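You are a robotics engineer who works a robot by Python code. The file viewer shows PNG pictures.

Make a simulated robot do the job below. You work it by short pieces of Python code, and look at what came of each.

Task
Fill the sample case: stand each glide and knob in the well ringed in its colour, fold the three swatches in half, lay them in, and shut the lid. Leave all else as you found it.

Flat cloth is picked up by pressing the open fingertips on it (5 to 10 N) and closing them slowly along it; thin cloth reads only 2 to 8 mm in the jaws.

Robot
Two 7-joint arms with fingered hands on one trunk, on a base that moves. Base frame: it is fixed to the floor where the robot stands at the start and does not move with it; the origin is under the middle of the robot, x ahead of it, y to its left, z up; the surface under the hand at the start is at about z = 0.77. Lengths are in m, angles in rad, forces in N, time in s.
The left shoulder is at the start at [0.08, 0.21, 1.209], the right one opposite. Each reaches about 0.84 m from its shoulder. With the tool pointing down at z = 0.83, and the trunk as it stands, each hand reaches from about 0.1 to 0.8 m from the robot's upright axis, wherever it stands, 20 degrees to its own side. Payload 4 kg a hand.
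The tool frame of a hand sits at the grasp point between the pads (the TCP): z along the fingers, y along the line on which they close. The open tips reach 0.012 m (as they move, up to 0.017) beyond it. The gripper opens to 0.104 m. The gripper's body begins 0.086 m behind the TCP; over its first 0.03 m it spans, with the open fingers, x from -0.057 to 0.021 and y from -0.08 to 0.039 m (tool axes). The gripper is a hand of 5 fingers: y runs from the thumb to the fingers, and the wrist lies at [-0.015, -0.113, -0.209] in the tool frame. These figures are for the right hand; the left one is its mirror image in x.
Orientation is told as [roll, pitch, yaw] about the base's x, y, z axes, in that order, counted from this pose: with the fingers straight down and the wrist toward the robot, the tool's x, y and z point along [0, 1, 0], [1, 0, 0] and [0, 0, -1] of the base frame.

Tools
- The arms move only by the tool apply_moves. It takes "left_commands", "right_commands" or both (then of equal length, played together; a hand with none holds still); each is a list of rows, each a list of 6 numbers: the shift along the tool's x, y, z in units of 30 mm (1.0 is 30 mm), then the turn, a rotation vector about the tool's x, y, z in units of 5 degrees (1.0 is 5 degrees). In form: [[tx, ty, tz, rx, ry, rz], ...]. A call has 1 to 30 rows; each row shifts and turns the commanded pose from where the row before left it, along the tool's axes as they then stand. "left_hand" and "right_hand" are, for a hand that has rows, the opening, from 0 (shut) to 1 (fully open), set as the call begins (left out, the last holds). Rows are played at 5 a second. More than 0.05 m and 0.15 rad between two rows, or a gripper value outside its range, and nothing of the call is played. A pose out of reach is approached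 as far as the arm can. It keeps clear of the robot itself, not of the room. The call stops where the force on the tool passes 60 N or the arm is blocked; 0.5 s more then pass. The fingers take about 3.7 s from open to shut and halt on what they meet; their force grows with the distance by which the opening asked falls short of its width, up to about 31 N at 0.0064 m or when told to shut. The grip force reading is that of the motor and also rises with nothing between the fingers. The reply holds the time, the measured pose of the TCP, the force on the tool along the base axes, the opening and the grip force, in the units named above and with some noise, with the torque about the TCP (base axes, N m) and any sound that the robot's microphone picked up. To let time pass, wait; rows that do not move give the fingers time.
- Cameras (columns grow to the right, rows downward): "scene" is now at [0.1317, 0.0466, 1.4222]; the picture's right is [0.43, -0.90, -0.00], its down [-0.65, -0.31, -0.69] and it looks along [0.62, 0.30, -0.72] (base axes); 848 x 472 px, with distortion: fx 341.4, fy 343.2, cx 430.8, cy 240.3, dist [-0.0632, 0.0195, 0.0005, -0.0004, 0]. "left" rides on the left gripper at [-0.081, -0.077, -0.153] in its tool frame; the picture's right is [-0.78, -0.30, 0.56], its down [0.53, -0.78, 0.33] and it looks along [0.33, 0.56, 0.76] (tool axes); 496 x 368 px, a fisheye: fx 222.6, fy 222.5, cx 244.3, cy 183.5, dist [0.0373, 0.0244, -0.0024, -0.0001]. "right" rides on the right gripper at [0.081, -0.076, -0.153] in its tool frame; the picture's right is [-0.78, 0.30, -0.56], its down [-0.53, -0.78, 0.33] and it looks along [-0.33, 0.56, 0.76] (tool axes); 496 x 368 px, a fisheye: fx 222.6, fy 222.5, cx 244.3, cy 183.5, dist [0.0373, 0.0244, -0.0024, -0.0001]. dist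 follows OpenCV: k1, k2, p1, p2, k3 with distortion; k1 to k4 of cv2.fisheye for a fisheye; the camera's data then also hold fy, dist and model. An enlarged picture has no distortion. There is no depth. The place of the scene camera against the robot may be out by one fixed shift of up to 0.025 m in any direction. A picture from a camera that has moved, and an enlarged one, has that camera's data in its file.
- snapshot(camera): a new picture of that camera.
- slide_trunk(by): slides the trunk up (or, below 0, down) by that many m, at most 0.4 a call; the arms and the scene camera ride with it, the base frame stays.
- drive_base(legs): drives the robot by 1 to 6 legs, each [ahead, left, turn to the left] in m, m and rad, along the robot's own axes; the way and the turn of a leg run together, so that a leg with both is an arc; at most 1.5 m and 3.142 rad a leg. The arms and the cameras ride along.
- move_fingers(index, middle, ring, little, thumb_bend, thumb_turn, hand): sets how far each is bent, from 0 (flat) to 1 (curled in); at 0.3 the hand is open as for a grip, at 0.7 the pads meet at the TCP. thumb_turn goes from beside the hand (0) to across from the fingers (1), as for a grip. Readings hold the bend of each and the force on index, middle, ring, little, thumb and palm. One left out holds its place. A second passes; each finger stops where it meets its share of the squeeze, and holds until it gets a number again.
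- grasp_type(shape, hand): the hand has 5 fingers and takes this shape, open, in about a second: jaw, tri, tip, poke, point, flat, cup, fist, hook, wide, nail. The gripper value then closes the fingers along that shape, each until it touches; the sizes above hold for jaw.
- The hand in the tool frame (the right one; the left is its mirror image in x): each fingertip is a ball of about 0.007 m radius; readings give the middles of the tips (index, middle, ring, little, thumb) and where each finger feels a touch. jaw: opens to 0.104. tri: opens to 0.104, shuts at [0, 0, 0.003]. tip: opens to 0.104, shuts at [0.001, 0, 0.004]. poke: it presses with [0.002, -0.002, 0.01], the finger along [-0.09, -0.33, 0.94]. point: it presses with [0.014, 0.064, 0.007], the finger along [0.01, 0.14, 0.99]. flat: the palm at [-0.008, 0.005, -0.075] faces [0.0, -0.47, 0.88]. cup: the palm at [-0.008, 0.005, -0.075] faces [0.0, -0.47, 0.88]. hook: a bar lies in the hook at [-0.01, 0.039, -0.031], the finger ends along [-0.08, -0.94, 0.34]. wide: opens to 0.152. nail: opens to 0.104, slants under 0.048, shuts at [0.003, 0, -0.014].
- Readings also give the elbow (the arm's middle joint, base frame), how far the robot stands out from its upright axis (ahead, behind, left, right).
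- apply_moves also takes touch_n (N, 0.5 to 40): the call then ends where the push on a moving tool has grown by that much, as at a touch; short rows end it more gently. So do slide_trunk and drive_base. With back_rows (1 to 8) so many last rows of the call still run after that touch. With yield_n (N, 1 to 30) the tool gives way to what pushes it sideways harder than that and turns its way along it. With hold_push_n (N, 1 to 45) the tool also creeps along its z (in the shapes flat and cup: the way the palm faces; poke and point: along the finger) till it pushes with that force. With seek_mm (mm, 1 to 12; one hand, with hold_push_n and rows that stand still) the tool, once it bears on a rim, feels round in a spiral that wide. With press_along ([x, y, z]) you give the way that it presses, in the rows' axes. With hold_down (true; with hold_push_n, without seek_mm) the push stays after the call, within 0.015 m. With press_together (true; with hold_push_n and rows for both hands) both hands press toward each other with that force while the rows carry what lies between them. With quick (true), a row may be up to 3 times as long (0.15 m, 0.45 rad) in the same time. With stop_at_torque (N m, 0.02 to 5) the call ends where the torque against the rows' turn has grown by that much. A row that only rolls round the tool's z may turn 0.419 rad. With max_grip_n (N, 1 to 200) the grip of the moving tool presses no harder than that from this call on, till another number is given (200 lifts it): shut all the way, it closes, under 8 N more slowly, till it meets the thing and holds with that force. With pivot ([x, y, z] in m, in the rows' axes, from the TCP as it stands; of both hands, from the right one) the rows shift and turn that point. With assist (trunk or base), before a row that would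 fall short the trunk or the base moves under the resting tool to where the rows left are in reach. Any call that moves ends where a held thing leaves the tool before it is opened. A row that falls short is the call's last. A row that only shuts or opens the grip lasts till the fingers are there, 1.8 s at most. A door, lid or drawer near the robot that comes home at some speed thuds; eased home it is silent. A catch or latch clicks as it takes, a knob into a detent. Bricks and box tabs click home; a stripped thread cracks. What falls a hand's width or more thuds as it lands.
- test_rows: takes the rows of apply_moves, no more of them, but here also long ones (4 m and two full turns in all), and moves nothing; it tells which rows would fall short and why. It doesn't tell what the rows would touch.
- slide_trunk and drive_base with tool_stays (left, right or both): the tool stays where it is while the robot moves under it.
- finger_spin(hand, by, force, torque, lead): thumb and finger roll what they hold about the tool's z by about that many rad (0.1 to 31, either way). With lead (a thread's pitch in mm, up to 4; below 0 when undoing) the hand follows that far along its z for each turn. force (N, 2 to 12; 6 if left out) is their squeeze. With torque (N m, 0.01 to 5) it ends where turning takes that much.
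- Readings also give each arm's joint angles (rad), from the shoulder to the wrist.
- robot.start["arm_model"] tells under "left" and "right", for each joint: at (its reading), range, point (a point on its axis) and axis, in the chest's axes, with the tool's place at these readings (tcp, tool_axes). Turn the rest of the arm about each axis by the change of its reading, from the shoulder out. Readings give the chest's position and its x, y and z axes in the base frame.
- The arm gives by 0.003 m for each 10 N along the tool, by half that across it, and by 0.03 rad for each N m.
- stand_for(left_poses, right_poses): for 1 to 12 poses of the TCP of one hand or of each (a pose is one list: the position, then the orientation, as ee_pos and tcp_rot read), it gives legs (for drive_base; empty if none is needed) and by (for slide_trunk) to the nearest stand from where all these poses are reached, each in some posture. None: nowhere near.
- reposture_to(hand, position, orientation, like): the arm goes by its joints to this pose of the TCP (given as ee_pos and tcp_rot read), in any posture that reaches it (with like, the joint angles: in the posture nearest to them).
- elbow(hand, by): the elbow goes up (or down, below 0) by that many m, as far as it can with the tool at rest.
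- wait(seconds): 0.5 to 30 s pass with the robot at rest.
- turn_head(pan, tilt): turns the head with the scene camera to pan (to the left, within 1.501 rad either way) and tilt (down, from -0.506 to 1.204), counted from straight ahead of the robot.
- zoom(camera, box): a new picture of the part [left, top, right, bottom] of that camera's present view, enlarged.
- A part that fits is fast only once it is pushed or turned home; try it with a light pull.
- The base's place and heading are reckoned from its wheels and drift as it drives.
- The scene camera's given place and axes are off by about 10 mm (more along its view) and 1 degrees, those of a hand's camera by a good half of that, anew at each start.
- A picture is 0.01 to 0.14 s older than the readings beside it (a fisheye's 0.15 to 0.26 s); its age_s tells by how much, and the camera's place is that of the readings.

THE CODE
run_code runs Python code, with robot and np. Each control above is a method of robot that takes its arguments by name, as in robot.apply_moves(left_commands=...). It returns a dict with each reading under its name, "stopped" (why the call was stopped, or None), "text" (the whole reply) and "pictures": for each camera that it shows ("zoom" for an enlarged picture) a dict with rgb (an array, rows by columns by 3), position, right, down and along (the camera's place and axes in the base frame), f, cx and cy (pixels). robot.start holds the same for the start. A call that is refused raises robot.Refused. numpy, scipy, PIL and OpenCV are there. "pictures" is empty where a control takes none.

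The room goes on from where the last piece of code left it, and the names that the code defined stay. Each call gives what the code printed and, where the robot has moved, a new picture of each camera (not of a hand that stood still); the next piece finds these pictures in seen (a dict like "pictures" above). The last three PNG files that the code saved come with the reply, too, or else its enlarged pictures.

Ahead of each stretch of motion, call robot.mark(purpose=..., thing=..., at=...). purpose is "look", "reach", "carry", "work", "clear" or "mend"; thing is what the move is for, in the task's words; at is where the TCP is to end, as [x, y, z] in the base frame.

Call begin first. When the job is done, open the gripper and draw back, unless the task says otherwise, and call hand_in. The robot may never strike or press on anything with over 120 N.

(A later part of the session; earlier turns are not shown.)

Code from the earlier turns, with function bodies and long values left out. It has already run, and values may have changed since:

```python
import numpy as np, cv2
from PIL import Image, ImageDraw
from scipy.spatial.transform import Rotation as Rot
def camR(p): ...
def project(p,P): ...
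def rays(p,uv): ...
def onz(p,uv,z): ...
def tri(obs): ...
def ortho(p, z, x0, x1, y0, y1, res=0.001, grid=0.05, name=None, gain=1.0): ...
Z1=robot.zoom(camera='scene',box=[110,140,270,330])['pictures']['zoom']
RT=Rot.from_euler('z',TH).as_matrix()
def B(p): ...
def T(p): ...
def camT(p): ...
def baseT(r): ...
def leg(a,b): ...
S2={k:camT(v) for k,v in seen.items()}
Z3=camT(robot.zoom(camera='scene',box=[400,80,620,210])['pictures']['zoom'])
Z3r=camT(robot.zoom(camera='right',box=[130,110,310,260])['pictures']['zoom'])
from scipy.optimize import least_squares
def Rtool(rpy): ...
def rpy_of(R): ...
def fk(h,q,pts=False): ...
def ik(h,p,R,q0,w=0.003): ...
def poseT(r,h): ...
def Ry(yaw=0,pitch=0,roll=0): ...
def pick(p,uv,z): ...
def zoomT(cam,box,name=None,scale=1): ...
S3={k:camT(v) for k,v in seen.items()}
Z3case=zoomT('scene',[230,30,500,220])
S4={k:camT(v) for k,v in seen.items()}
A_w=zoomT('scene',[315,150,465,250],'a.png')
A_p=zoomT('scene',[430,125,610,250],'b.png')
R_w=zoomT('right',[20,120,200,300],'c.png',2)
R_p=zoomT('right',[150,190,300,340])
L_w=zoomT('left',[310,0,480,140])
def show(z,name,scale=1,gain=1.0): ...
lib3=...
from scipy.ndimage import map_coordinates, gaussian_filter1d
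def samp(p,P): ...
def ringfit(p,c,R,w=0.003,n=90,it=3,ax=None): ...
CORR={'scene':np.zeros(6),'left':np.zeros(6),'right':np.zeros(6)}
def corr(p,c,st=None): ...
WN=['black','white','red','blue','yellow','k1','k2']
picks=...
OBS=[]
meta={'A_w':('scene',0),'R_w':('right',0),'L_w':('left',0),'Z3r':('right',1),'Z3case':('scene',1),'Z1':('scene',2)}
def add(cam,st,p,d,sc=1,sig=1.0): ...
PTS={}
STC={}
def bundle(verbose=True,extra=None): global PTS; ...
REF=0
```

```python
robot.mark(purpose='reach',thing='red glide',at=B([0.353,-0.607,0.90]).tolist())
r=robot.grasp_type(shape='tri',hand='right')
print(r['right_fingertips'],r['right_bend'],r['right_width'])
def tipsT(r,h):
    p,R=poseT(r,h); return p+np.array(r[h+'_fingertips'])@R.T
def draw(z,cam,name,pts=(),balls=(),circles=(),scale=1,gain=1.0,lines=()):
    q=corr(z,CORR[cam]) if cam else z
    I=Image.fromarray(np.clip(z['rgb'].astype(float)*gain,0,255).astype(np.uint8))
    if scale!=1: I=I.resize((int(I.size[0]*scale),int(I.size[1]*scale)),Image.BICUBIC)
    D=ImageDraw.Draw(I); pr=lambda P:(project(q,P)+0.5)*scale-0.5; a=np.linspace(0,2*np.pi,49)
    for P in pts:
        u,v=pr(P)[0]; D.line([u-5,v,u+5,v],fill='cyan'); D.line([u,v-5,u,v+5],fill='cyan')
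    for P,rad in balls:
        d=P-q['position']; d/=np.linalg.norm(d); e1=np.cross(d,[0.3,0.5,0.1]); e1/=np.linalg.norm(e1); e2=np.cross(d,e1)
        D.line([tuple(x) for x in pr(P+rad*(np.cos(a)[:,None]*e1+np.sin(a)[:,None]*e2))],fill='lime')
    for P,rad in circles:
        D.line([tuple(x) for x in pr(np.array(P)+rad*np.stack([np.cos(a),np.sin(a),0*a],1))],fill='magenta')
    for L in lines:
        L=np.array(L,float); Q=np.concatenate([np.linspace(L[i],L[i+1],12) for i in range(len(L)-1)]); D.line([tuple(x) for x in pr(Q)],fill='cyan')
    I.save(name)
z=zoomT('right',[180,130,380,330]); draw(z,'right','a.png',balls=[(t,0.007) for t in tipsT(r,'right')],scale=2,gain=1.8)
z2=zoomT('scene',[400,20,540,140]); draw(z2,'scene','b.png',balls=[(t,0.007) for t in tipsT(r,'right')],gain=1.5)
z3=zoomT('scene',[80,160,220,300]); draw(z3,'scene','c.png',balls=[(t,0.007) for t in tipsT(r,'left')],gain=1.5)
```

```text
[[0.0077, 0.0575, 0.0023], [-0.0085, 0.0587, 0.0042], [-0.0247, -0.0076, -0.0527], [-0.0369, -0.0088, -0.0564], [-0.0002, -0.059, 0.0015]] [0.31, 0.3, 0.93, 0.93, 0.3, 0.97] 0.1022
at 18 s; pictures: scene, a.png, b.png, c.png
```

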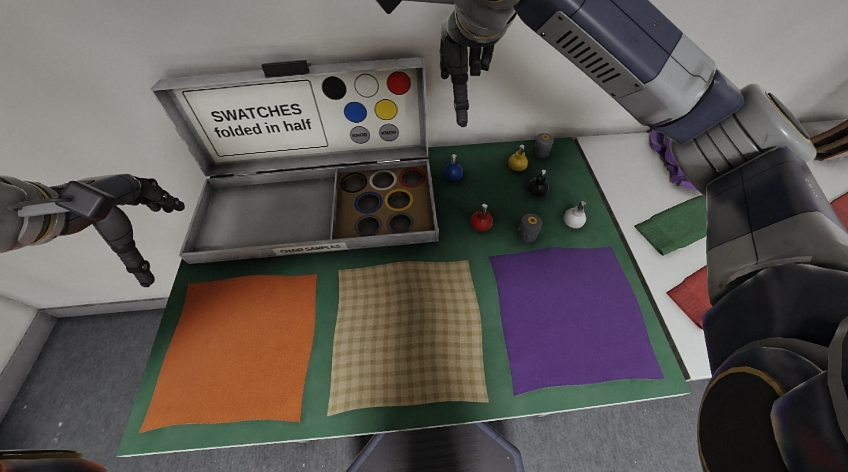

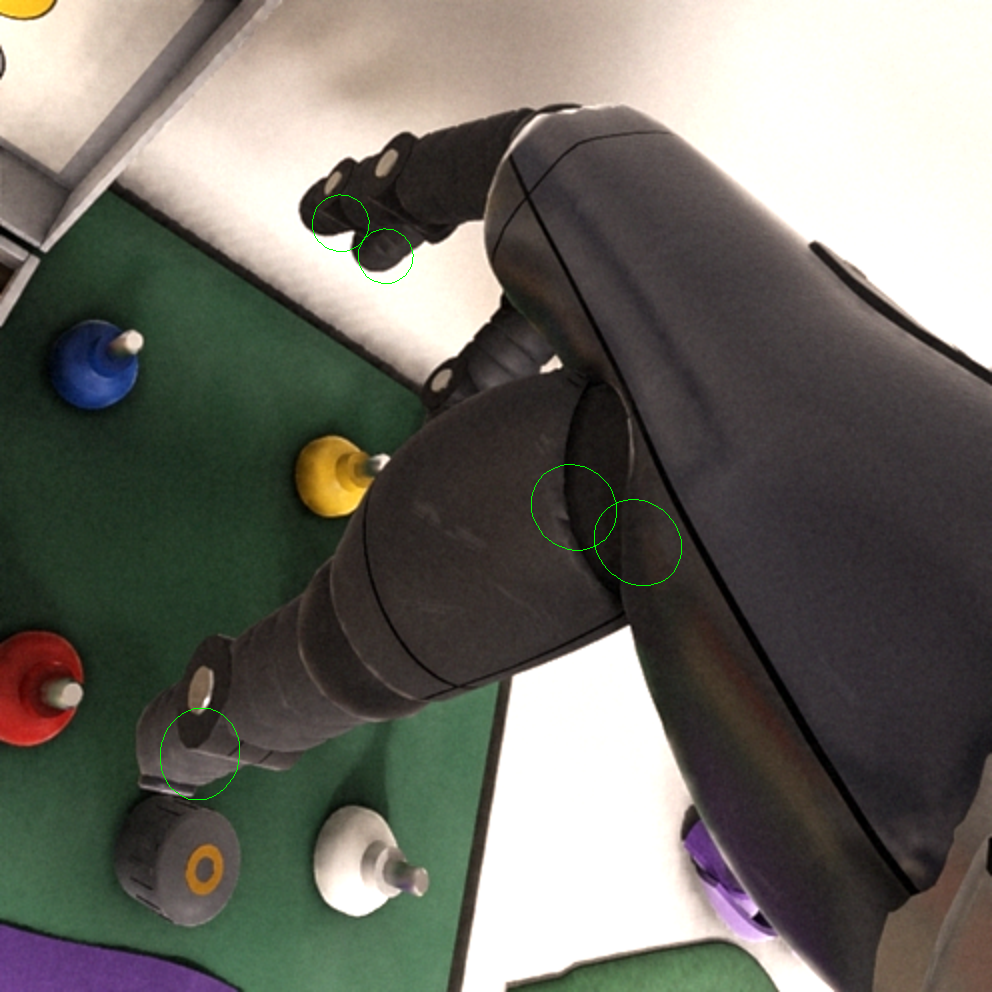

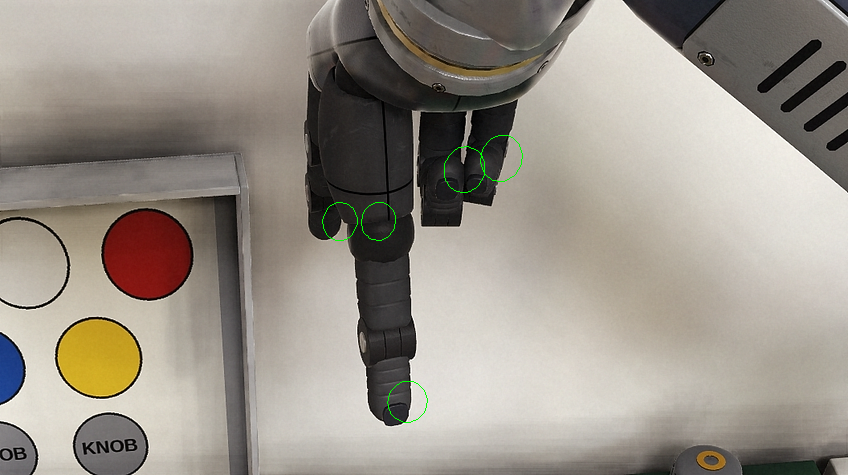

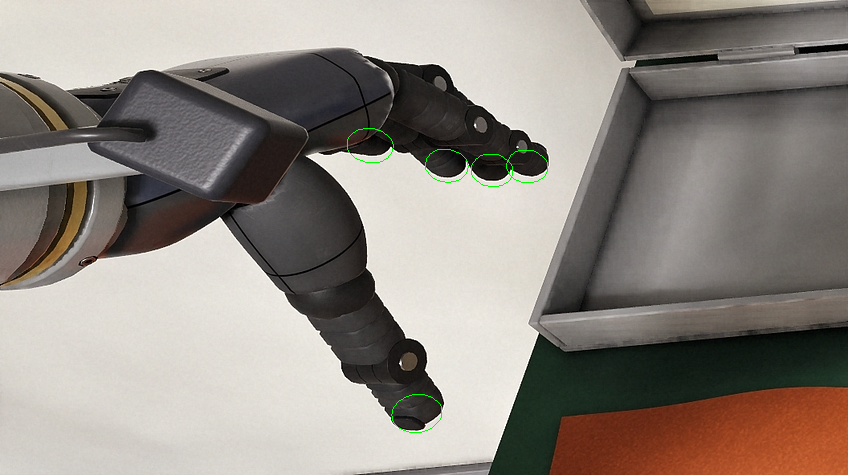

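```python
FIX=[]
def fix(cam,p,P,uv,sc=1,sig=2): FIX.append((cam,p,np.array(P),(np.array(uv,float)+0.5)/sc-0.5,sig))
tr=tipsT(r,'right'); tl=tipsT(r,'left')
fix('right',z,tr[0],[328,208],2,1.5); fix('right',z,tr[1],[381,243],2,1.5); fix('right',z,tr[4],[181,742],2,2.5)
fix('scene',z2,tr[4],[389,402]); fix('scene',z2,tr[0],[326,221])
fix('scene',z3,tl[4],[417,409],1,3); fix('scene',z3,tl[0],[528,159],1,3); fix('scene',z3,tl[1],[491,164],1,3); fix('scene',z3,tl[2],[445,161],1,3)
def ex(C,X): return np.concatenate([(project(corr(p,C[c]),P)[0]-uv)/s for c,p,P,uv,s in FIX])
bundle(extra=ex); print(ex(CORR,PTS).round(1))
z4=zoomT('left',[140,130,310,300]); draw(z4,'left','a.png',balls=[(t,0.007) for t in tl],scale=2,gain=1.5)
draw(z,'right','b.png',balls=[(t,0.007) for t in tr],scale=2,gain=1.8)
```

```text
rms 0.6705620909432963
[[ 0.0003  0.0094 -0.0028  0.0021 -0.0007  0.0167]
 [ 0.0059  0.0018 -0.005  -0.0082  0.0035 -0.0025]
 [ 0.0032 -0.005   0.0005 -0.0067  0.001   0.0008]] 
 [[0.0021 0.0017 0.0012 0.0025 0.0034 0.0023]
 [0.0017 0.0017 0.0021 0.0036 0.0043 0.003 ]
 [0.0008 0.001  0.0012 0.0038 0.0029 0.0029]] 
 [[-0.0003  0.0001 -0.001 ]]
c_fr [ 0.3193 -0.5191  0.8027] [0.0014 0.0009 0.0026]
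g_black [ 0.4273 -0.7552  0.8278] [0.0021 0.002  0.0024]
g_blue [ 0.4948 -0.5751  0.8278] [0.0021 0.0012 0.0024]
g_red [ 0.3522 -0.6128  0.8278] [0.0015 0.0011 0.0023]
g_white [ 0.3364 -0.807   0.8277] [0.0016 0.0021 0.0024]
g_yellow [ 0.5054 -0.7298  0.8279] [0.0024 0.002  0.0024]
k_far [ 0.5407 -0.7972  0.8183] [0.0028 0.0025 0.0025]
k_near [ 0.3135 -0.6998  0.8185] [0.0014 0.0015 0.0025]
lid_tr [ 0.5538 -0.5231  1.0016] [0.004  0.0022 0.0024]
or_fl [ 0.2832 -0.033   0.7701] [0.0023 0.0024 0.0029]
or_fr [ 0.2722 -0.281   0.7704] [0.0018 0.0013 0.0029]
or_nl [ 0.0323 -0.02    0.7701] [0.0016 0.0026 0.0029]
or_nr [ 0.0221 -0.2685  0.7691] [0.0012 0.0018 0.0031]
pl_fl [ 0.2775 -0.3226  0.771 ] [0.0015 0.0011 0.0029]
pl_fr [ 0.2693 -0.5716  0.7703] [0.0014 0.0012 0.0028]
pl_nl [ 0.0273 -0.3095  0.7698] [0.0014 0.0018 0.003 ]
pl_nr [ 0.0171 -0.5594  0.7698] [0.0015 0.0016 0.003 ]
pur_fl [ 0.2726 -0.6127  0.77  ] [0.0014 0.0012 0.0028]
w_black [ 0.4818 -0.3529  0.7892] [0.0022 0.0008 0.0024]
w_blue [ 0.4212 -0.3839  0.7892] [0.0019 0.0007 0.0024]
w_k1 [ 0.3613 -0.3828  0.7892] [0.0016 0.0007 0.0024]
w_k2 [ 0.3601 -0.4468  0.7892] [0.0015 0.0007 0.0024]
w_red [ 0.4798 -0.4811  0.7892] [0.0021 0.0009 0.0024]
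w_white [ 0.4808 -0.417   0.7892] [0.0022 0.0008 0.0024]
w_yellow [ 0.4203 -0.4479  0.7892] [0.0018 0.0007 0.0024]
 out right 1 pl_nl [-2.6781  0.4976]
 out right 1 pl_nr [-2.5457  2.0233]
[-0.   0.8 -2.6  0.4  0.3 -1.2  1.3 -1.3  0.2  0.2 -0.3 -1.5 -1.   0.9 -0.3  0.5  0.1 -0.1]
at 18 s; pictures: a.png, b.png
```

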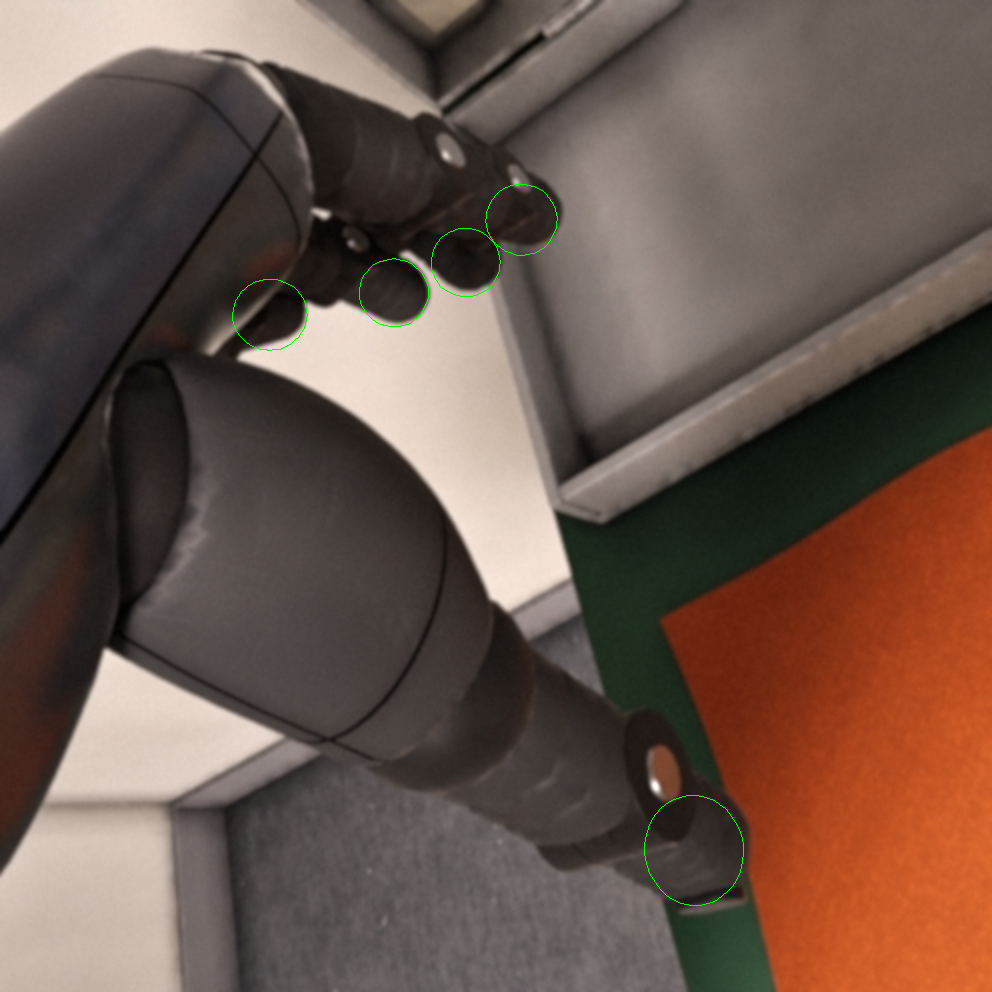

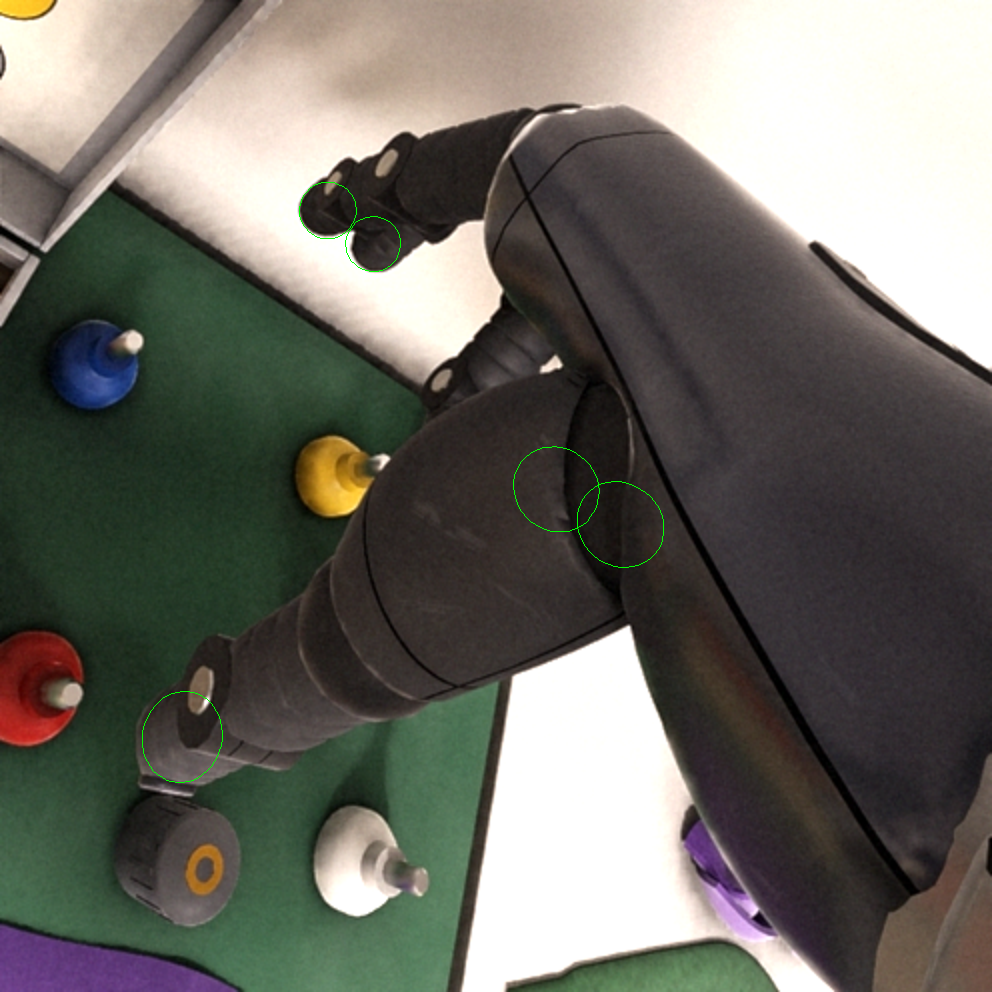

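```python
fix('left',z4,tl[0],[526,210],2,1.5); fix('left',z4,tl[1],[467,257],2,1.5); fix('left',z4,tl[2],[393,288],2,1.5); fix('left',z4,tl[4],[698,848],2,3)
bundle(False,extra=ex)
cs=[]
for n in ['g_blue','g_red','g_white','g_yellow','g_black']:
    x,y,_=PTS[n]; cs+=[([x,y,0.828],0.005),([x,y,0.806],0.010),([x,y,0.782],0.021)]
for n in ['k_far','k_near']:
    x,y,_=PTS[n]; cs+=[([x,y,0.818],0.019),([x,y,0.771],0.019)]
zz=zoomT('scene',[465,190,600,250])
draw(zz,'scene','a.png',circles=cs,gain=1.6,scale=1.5)
cw=[(PTS['w_'+n],0.0235 if n[0]!='k' else 0.0215) for n in WN]+[(PTS['w_'+n]-[0,0,0.015],0.0235) for n in WN[:2]]
draw(A_w,'scene','b.png',circles=cw+cs,gain=1.6,scale=1.5)
draw(R_p,'right','c.png',circles=cw+cs,gain=1.6,scale=2)
lib4=r'''
from scipy.spatial.transform import Slerp
from scipy.interpolate import CubicSpline
def path(p0,R0_,wps,v=0.04,w=0.12,n=None,blend=0.03,ease=True):
    """wps: list of (pos,R) in the table frame; corners are rounded; gives poses, one a row"""
    P=[np.array(p0,float)]+[np.array(x[0],float) for x in wps]; Rs=[R0_]
    for x in wps: Rs.append(Rs[-1] if x[1] is None else x[1])
    RR=Rot.from_matrix(np.array(Rs))
    L=[max(np.linalg.norm(P[i+1]-P[i]),(RR[i+1]*RR[i].inv()).magnitude()*v/w,1e-6) for i in range(len(P)-1)]
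    s=np.r_[0,np.cumsum(L)]; P=np.array(P); sl=Slerp(s,RR)
    if n is None: n=int(max(1,np.ceil(s[-1]/v*(1.35 if ease else 1))))
    t=np.arange(1,n+1)/n
    if ease:
        tt=np.linspace(0,1,401); vv=np.clip(np.minimum(tt/0.2,(1-tt)/0.35),0.12,1); c=np.r_[0,np.cumsum((vv[1:]+vv[:-1])/2)]; t=np.interp(t,tt,c/c[-1])
    out=[]
    for u in t*s[-1]:
        u=min(u,s[-1]); b=min(blend,u,s[-1]-u); us=u+np.linspace(-b,b,15)
        out.append((np.array([np.interp(us,s,P[:,k]).mean() for k in range(3)]),sl(u).as_matrix()))
    return out
def rows_of(p,R,poses):
    rows=[]
    for q,Q in poses:
        rows.append([float(x) for x in np.r_[R.T@(q-p)/0.03,Rot.from_matrix(R.T@Q).as_rotvec()/np.radians(5)]]); p,R=q,Q
    return rows
def rep(hs=('right',)):
    print('t',r['clock'],'stopped',r['stopped'],[ (k,r[k]) for k in r if 'sound' in k or 'heard' in k])
    for h in hs:
        p,R=poseT(r,h); print(h,p,np.degrees(rpy_of(R)).round(1),'F',(np.array(r[h+'_wrist_force'])@RT).round(1),'w',r[h+'_width'],'g',r[h+'_grip_force'],r[h+'_finger forces'],'q',np.round(r[h+'_joint angles'],2))
    ex_=[l for l in r['text'].split('\n') if not l.startswith(('left_','right_','clock','trunk tr','robot x','stands','chest','head pan'))]
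    if ex_: print(ex_)
def go(h,wps,hand=None,v=0.04,w=0.12,n=None,blend=0.03,ease=True,still=0,test=False,**kw):
    global r
    p,R=poseT(r,h); rows=rows_of(p,R,path(p,R,wps,v,w,n,blend,ease))+[[0.]*6]*still
    if test: return robot.test_rows(**{h+'_commands':rows})['text']
    a={h+'_commands':rows}
    if hand is not None: a[h+'_hand']=float(hand)
    r=robot.apply_moves(**a,**kw); rep((h,)); return r
def mark(purpose,thing,p): robot.mark(purpose=purpose,thing=thing,at=[float(x) for x in B(p)])
'''
exec(lib4)
print(PTS['g_red'],PTS['w_red'])
```

```text
[ 0.3528 -0.6133  0.8263] [ 0.4812 -0.4814  0.7872]
at 18 s; pictures: a.png, b.png, c.png
```

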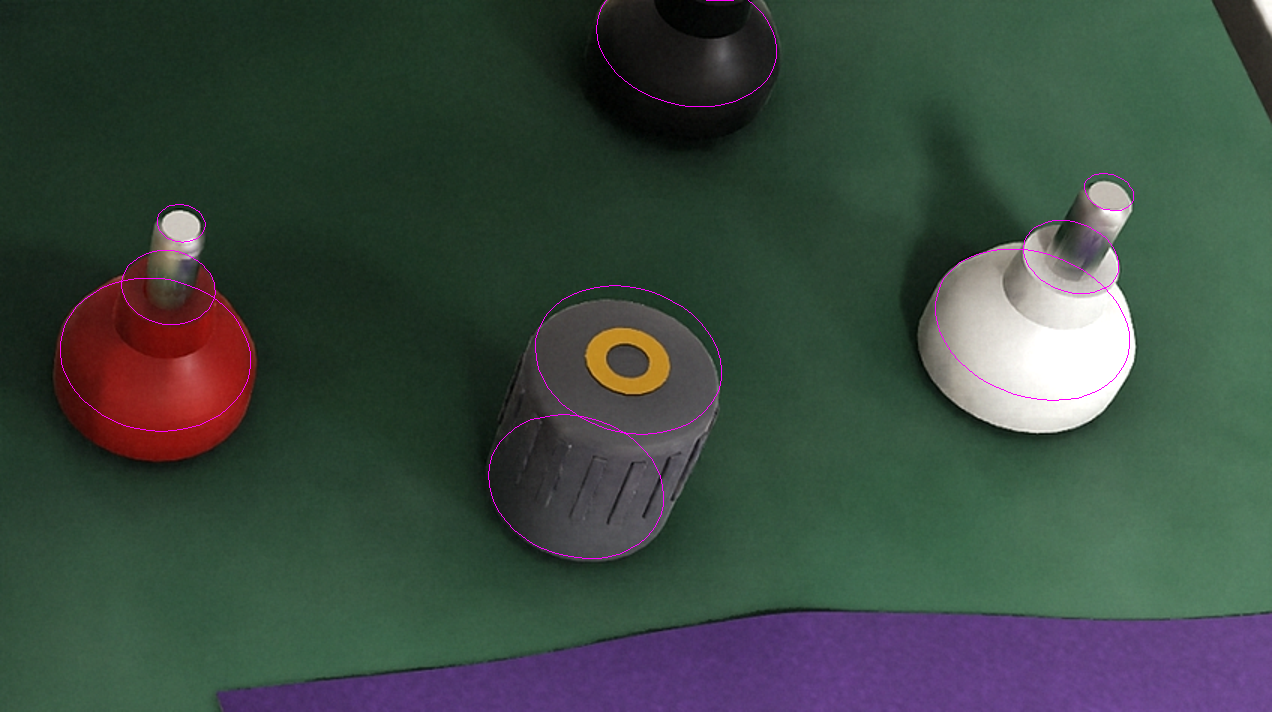

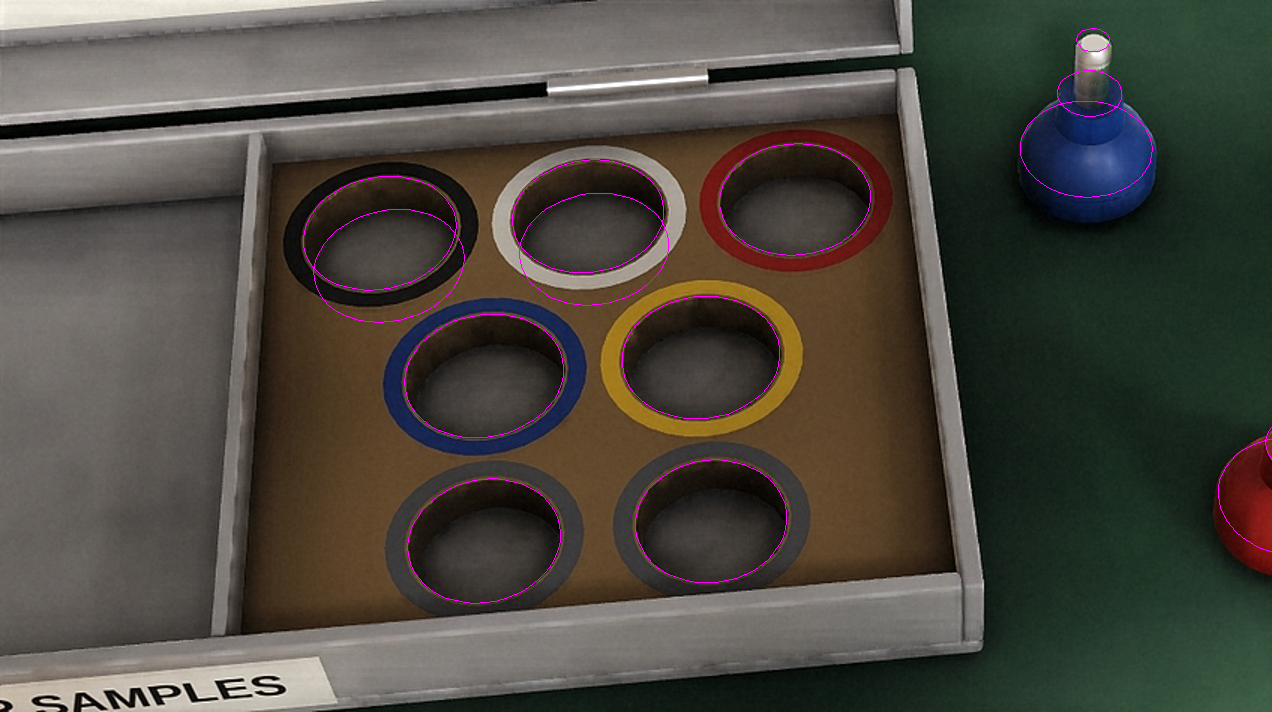

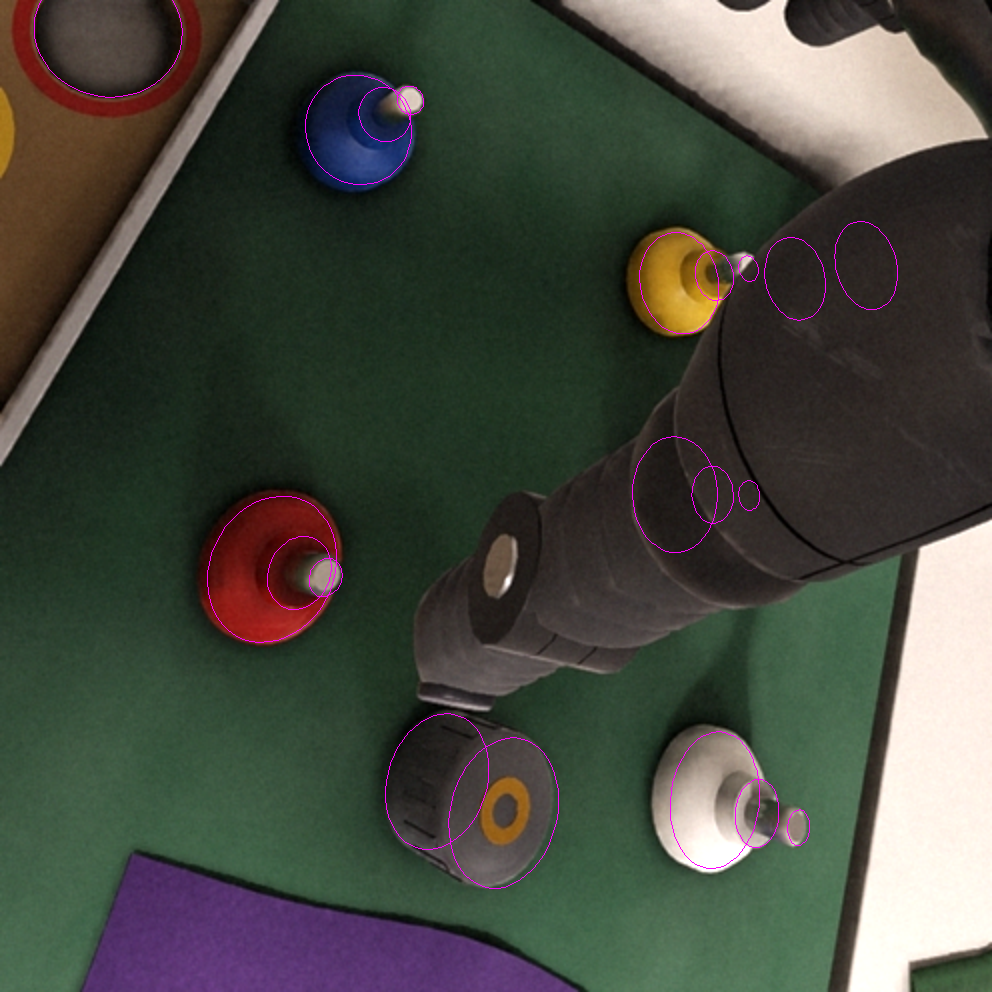

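```python
g=PTS['g_black']
mark('reach','black glide',[g[0],g[1],0.817])
go('right',[([g[0],g[1],0.90],Ry(0)),([g[0],g[1],0.862],None)],hand=0.36,v=0.035)
print(r['right_fingertips'])
H1=zoomT('right',[150,130,330,310]); draw(H1,'right','a.png',balls=[(t,0.007) for t in tipsT(r,'right')[[0,1,4]]],pts=[PTS[n] for n in PTS if n[:2] in('g_','k_')],scale=2,gain=1.8)
H1b=zoomT('right',[20,30,220,230]); draw(H1b,'right','b.png',pts=[PTS[n] for n in PTS],scale=2,gain=1.5)
```

```text
t 21.9 stopped None []
right [ 0.4268 -0.7567  0.8629] [-0.1 -0.2 -0.2] F [-1.2 -1.4 -0.7] w 0.0359 g 0.1 [0.1, 0.0, 0.1, 0.0, 0.1, 0.0] q [ 0.98  1.04 -1.27  1.5   0.76 -1.18  0.39]
["right joints allow a turn about the tool's z of: [2.443, -1.92]"]
[[0.0093, 0.0246, 0.0044], [-0.0097, 0.0247, 0.0038], [-0.0257, -0.0071, -0.0547], [-0.0361, -0.0087, -0.0618], [0.0001, -0.0265, 0.0035]]
at 22 s; pictures: scene, right, a.png, b.png
```

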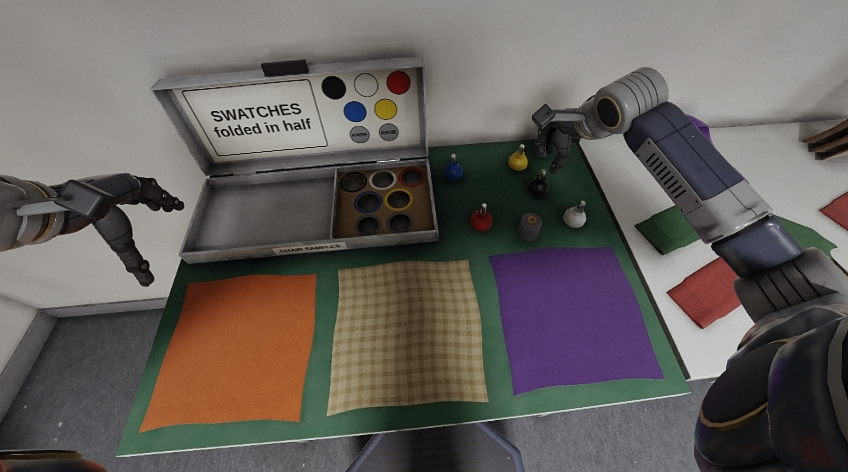

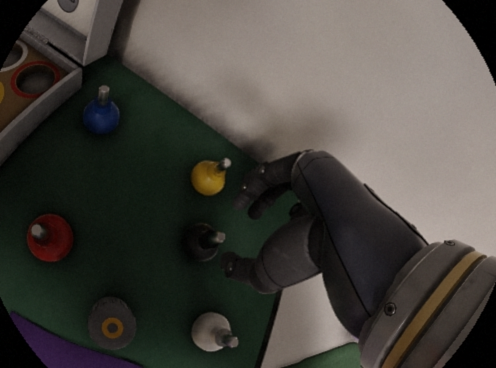

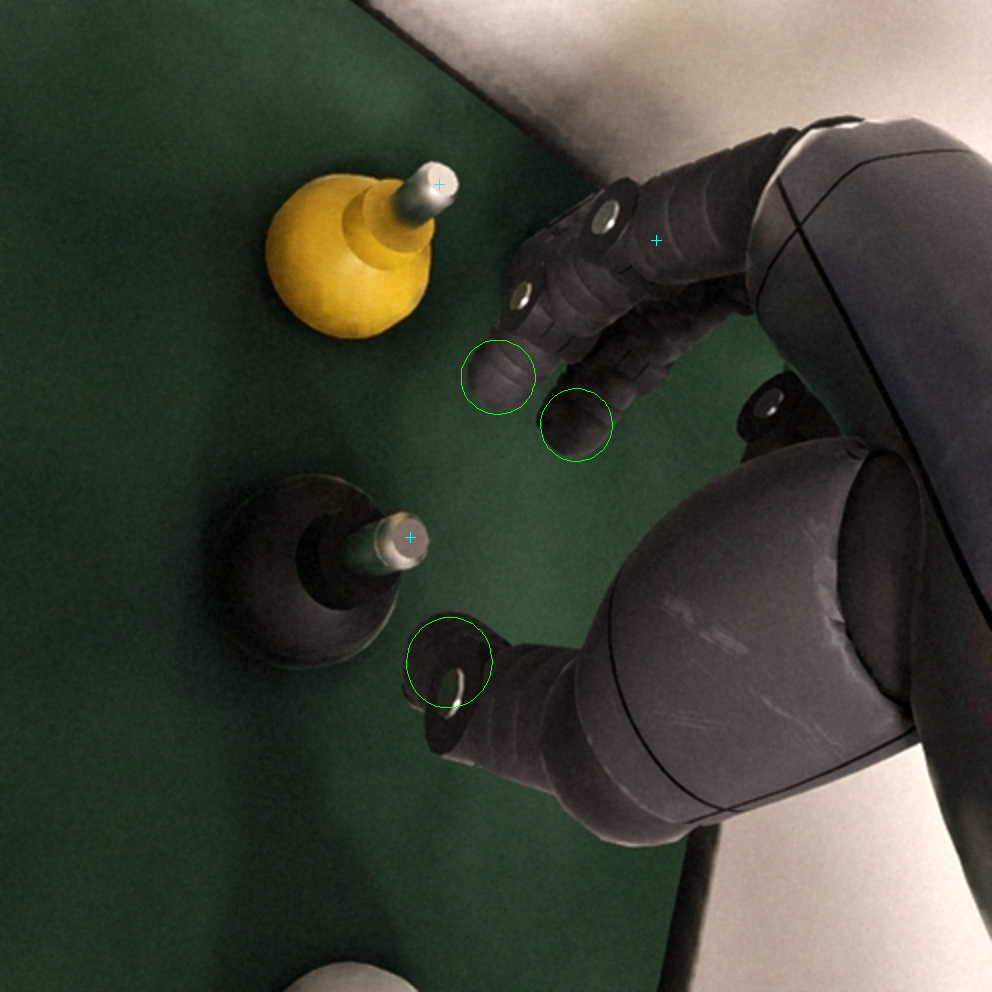

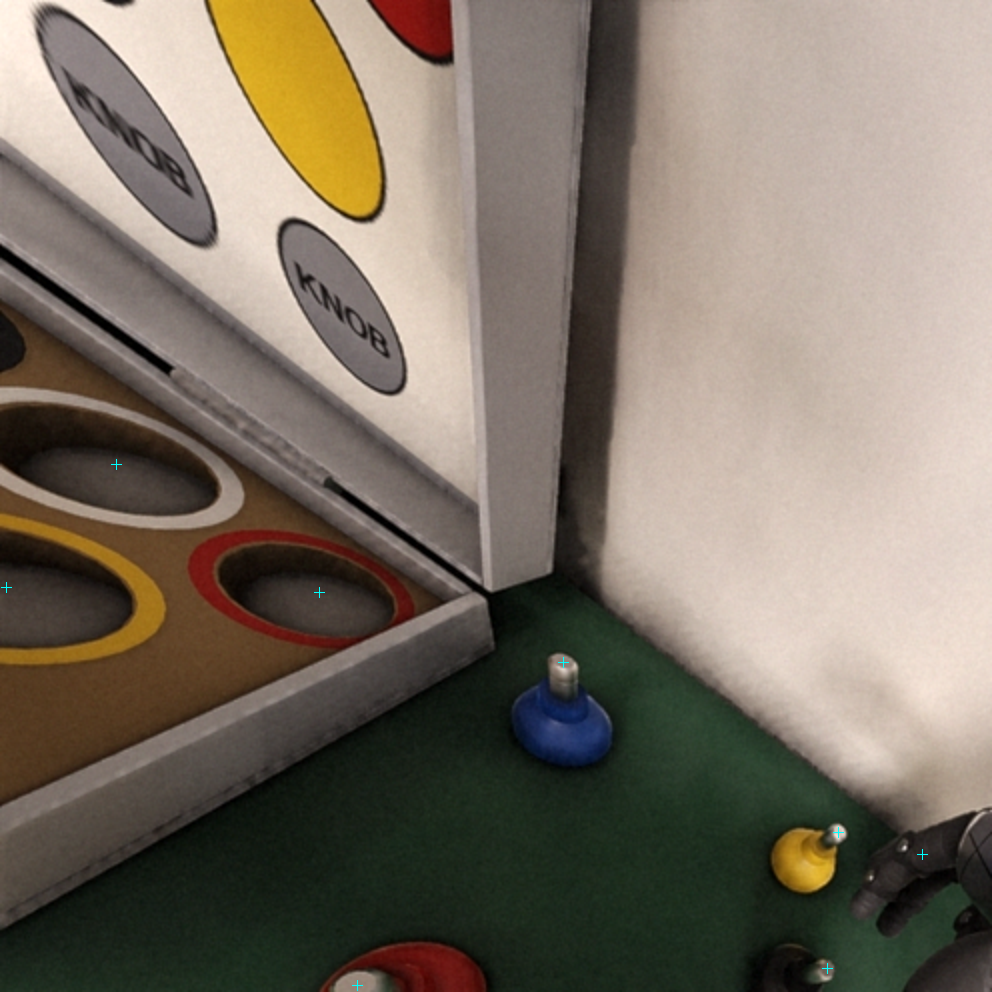

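```python
add('right',0,H1,{'g_black':[410,538],'g_yellow':[440,178]},2,0.5)
add('right',0,H1b,{'g_blue':[563,659]},2,0.7)
for n in ['white','red']:
    q=corr(H1b,CORR['right']); c,R_,e,fr=ringfit(q,PTS['w_'+n],0.0297); print(c,R_,fr)
    if fr>.55: OBS.append(('right',0,H1b,'w_'+n,project(q,c)[0],0.7))
tr=tipsT(r,'right'); fix('right',H1,tr[0],[500,377],2,1.5); fix('right',H1,tr[1],[574,425],2,1.5)
zs=zoomT('scene',[490,90,630,200])
bundle(False,extra=ex); print({k:v for k,v in PTS.items() if k[:2] in('g_','k_','w_')})
g=PTS['g_black']
go('right',[([g[0]-0.002,g[1],0.8165],Ry(0))],v=0.015)
go('right',[(poseT(r,'right')[0],None)],hand=0.0,n=1,max_grip_n=8)
print(r['right_fingertips'])
H2=zoomT('right',[180,180,300,300]); draw(H2,'right','a.png',balls=[(t,0.007) for t in tipsT(r,'right')[[0,1,4]]],pts=[g],scale=2,gain=2.2)
```

```text
[ 0.4817 -0.415   0.7872] 0.030425873027919957 0.7
[ 0.4806 -0.4795  0.7872] 0.029948619560099456 0.8111111111111111
{'g_black': array([ 0.4266, -0.7551,  0.8285]), 'g_blue': array([ 0.4947, -0.5751,  0.8284]), 'g_red': array([ 0.3518, -0.6125,  0.8285]), 'g_white': array([ 0.336 , -0.8066,  0.8285]), 'g_yellow': array([ 0.5057, -0.7296,  0.8287]), 'k_far': array([ 0.5397, -0.7967,  0.8193]), 'k_near': array([ 0.313 , -0.6993,  0.8194]), 'w_black': array([ 0.4814, -0.3528,  0.7894]), 'w_blue': array([ 0.4209, -0.3837,  0.7894]), 'w_k1': array([ 0.361 , -0.3826,  0.7894]), 'w_k2': array([ 0.3598, -0.4467,  0.7895]), 'w_red': array([ 0.4792, -0.4809,  0.7895]), 'w_white': array([ 0.4802, -0.4169,  0.7895]), 'w_yellow': array([ 0.4199, -0.4478,  0.7894])}
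t 23.4 stopped None []
right [ 0.4251 -0.7546  0.8158] [-0.1  0.   0.3] F [-0.6 -1.5 -2. ] w 0.0359 g 0.0 [0.1, 0.0, 0.1, 0.0, 0.0, 0.0] q [ 0.99  0.96 -1.34  1.44  0.71 -1.08  0.38]
["right joints allow a turn about the tool's z of: [2.443, -1.745]"]
t 25.3 stopped None []
right [ 0.4247 -0.755   0.8164] [-0.1  0.   0.3] F [-0.3 -1.3 -0.7] w 0.0011 g 5.6 [4.7, 2.2, 0.1, 0.0, 6.7, 0.0] q [ 0.99  0.96 -1.34  1.45  0.71 -1.08  0.38]
["right joints allow a turn about the tool's z of: [2.443, -1.745]"]
[[0.0084, 0.0035, 0.0037], [-0.008, 0.0094, 0.0038], [-0.0245, -0.0068, -0.06], [-0.0356, -0.0069, -0.0662], [-0.0004, -0.0126, 0.0032]]
at 25 s; pictures: scene, right, a.png
```

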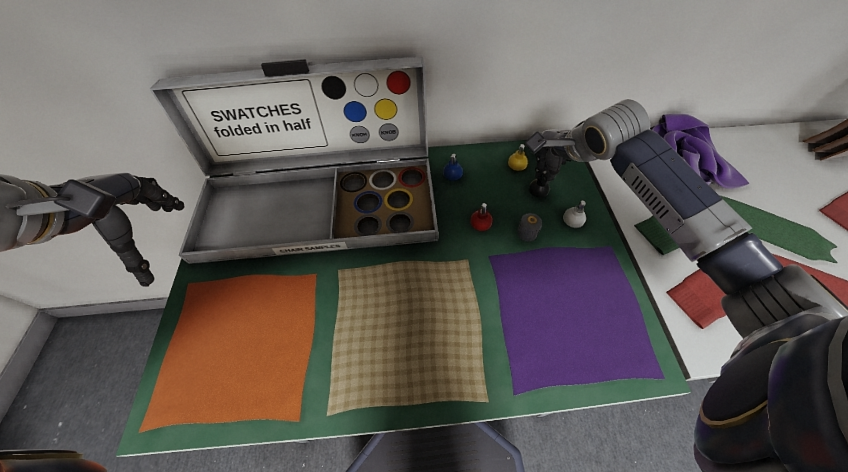

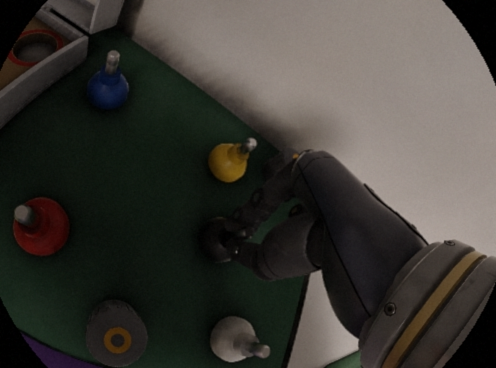

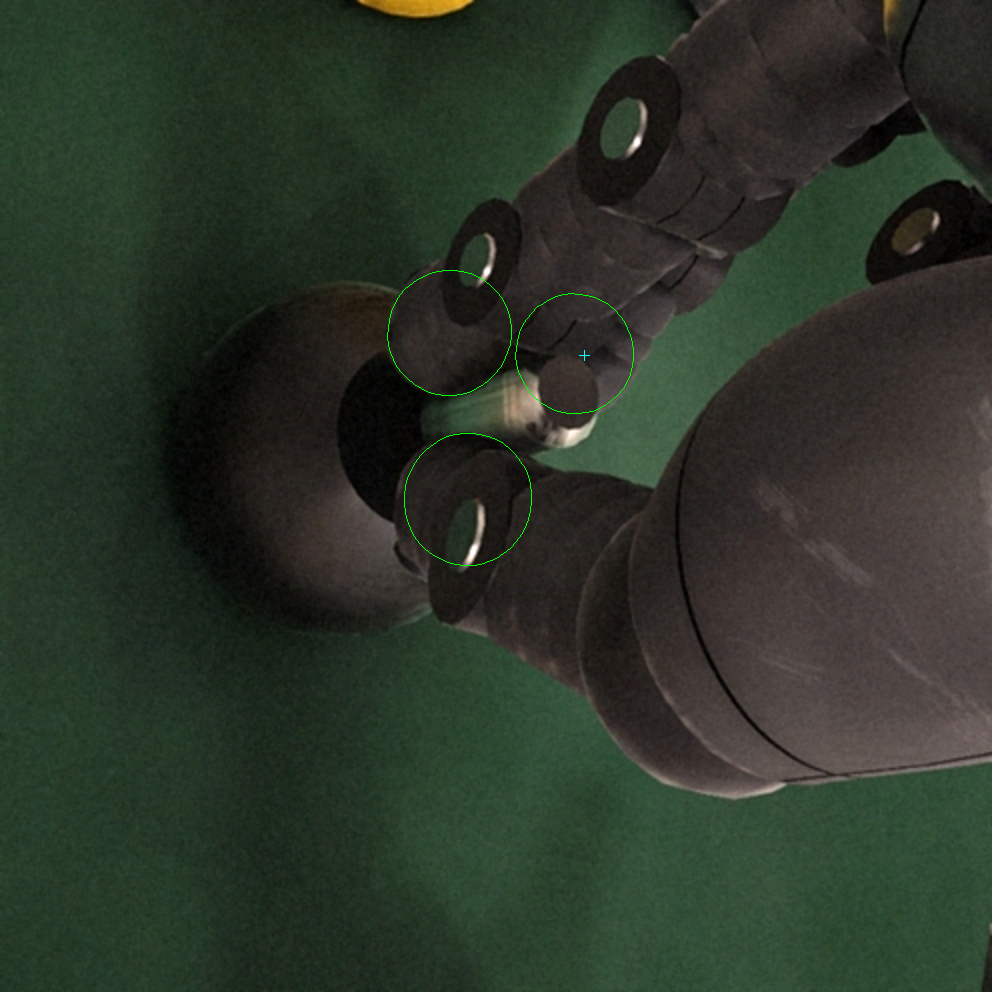

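```python
lib5=r'''
from scipy.spatial import ConvexHull
def hull(q,base,prof,axis=(0,0,1.),n=120):
    ax=np.array(axis,float); ax/=np.linalg.norm(ax); e1=np.cross([0,1.,0],ax); e1/=np.linalg.norm(e1); e2=np.cross(ax,e1)
    a=np.linspace(0,2*np.pi,72,endpoint=False); C=np.cos(a)[:,None]*e1+np.sin(a)[:,None]*e2
    P=np.concatenate([np.array(base)+ax*z+rr*C for rr,z in prof]); uv=project(q,P); H=uv[ConvexHull(uv).vertices]
    return H
def sdist(H,E):
    d=np.roll(H,-1,0)-H; nrm=np.stack([d[:,1],-d[:,0]],1); nrm/=np.linalg.norm(nrm,axis=1,keepdims=True)+1e-12
    return ((E[:,None,:]-H[None])*nrm[None]).sum(2).max(1)
def edges(q,H,w,n=120):
    Hc=np.r_[H,H[:1]]; s=np.r_[0,np.cumsum(np.linalg.norm(np.diff(Hc,axis=0),axis=1))]; u=np.linspace(0,s[-1],n,endpoint=False)
    P=np.stack([np.interp(u,s,Hc[:,k]) for k in range(2)],1); t=np.roll(P,-1,0)-np.roll(P,1,0); N=np.stack([t[:,1],-t[:,0]],1); N/=np.linalg.norm(N,axis=1,keepdims=True)
    o=np.linspace(-w,w,41); Q=P[:,None]+N[:,None]*o[None,:,None]; im=q['rgb'].astype(float)
    im=cv2.GaussianBlur(im,(0,0),1.0)
    S=np.sqrt(np.stack([map_coordinates(im[...,c],[Q[...,1],Q[...,0]],order=1,cval=np.nan) for c in range(3)],-1)+3)
    g=np.linalg.norm(gaussian_filter1d(S,1.5,axis=1,order=1),axis=2); ok=np.isfinite(g).all(1)
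    return Q[ok][np.arange(ok.sum()),g[ok].argmax(1)]
def silfit(z,cam,base,prof,w0=0.004,name=None,gain=2.0,scale=2):
    q=corr(z,CORR[cam]); b=np.array(base,float); k=q['f']/np.linalg.norm(b-q['position'])
    for w in (w0,w0*.6,0.0012):
        E=edges(q,hull(q,b,prof),w*k)
        s=least_squares(lambda v:sdist(hull(q,b+[v[0]*1e-3,v[1]*1e-3,0],prof),E)/k*1e3,[0,0],loss='cauchy',f_scale=0.35,diff_step=None)
        b[:2]+=s.x*1e-3
    if name:
        I=Image.fromarray(np.clip(z['rgb'].astype(float)*gain,0,255).astype(np.uint8)); I=I.resize((int(I.size[0]*scale),int(I.size[1]*scale)),Image.BICUBIC); D=ImageDraw.Draw(I)
        H=(hull(q,b,prof)+.5)*scale-.5; D.line([tuple(x) for x in np.r_[H,H[:1]]],fill='cyan')
        for e in (E+.5)*scale-.5: D.ellipse([e[0]-1,e[1]-1,e[0]+1,e[1]+1],fill='red')
        I.save(name)
    return b,float((abs(s.fun)<0.5).mean())
def zoomat(cam,P,half,pic=None):
    p=camT(pic or robot.snapshot(camera=cam)['pictures'][cam]); q=corr(p,CORR[cam]); u,v=project(q,P)[0]; h=half*q['f']/np.linalg.norm(np.array(P)-q['position'])
    H,W=p['rgb'].shape[:2]; hx=h*(1.0 if cam!='scene' else 1.6)
    return zoomT(cam,[max(0,u-hx),max(0,v-h),min(W,u+hx),min(H,v+h)])
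'''
exec(lib5)
views=[]
for n in ['g_red','g_yellow','g_white','g_blue']:
    b=np.r_[PTS[n][:2],0.770]
    for cam in ('right','scene'):
        if cam=='scene' and n in('g_yellow',): continue
        views.append((n,cam,zoomat(cam,b+[0,0,0.02],0.045)))
def mkprof(v): return [(v[0],0),(v[1],v[2]),(v[1],v[3]),(v[4],v[5]),(0.010,v[6])]
v=np.array([0.020,0.022,0.003,0.010,0.018,0.019,0.026]); 
for it in range(4):
    Es=[]
    for n,cam,z in views:
        b,fr=silfit(z,cam,np.r_[PTS[n][:2],0.770],mkprof(v),0.003); q=corr(z,CORR[cam]); k=q['f']/np.linalg.norm(b-q['position'])
        Es.append((q,b,edges(q,hull(q,b,mkprof(v)),0.002*k),k))
        if it==3: print(n,cam,(b-PTS[n])[:2]*1e3,fr)
    s=least_squares(lambda u:np.concatenate([sdist(hull(q,b+[u[7+2*i]*1e-3,u[8+2*i]*1e-3,0],mkprof(u[:7]*1e-3)),E)/k*1e3 for i,(q,b,E,k) in enumerate(Es)]+[(u[:7]-v*1e3)*0.3]),np.r_[v*1e3,np.zeros(2*len(Es))],loss='cauchy',f_scale=0.35,max_nfev=15)
    v=s.x[:7]*1e-3
print(v); GP=mkprof(v)
silfit(views[0][2],'right',np.r_[PTS['g_red'][:2],0.77],GP,name='a.png')
silfit(views[1][2],'scene',np.r_[PTS['g_red'][:2],0.77],GP,name='b.png',scale=1)
print(silfit(H2,'right',np.r_[PTS['g_black'][:2],0.77],GP,name='c.png'),poseT(r,'right')[0])
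```

```text
g_red right [1.3542 0.2681] 0.925
g_red scene [ 2.2301 -1.1694] 0.9333333333333333
g_yellow right [ 2.0154 -0.4685] 0.8833333333333333
g_white right [ 0.2109 -0.4242] 0.8666666666666667
g_white scene [ 1.5482 -2.129 ] 0.8666666666666667
g_blue right [1.4463 0.3571] 0.8916666666666667
g_blue scene [ 2.2138 -0.8921] 0.9166666666666666
[0.0205 0.0222 0.0008 0.0097 0.0185 0.0173 0.0256]
(array([ 0.4292, -0.7582,  0.77  ]), 0.525) [ 0.4247 -0.755   0.8164]
at 25 s; pictures: a.png, b.png, c.png
```

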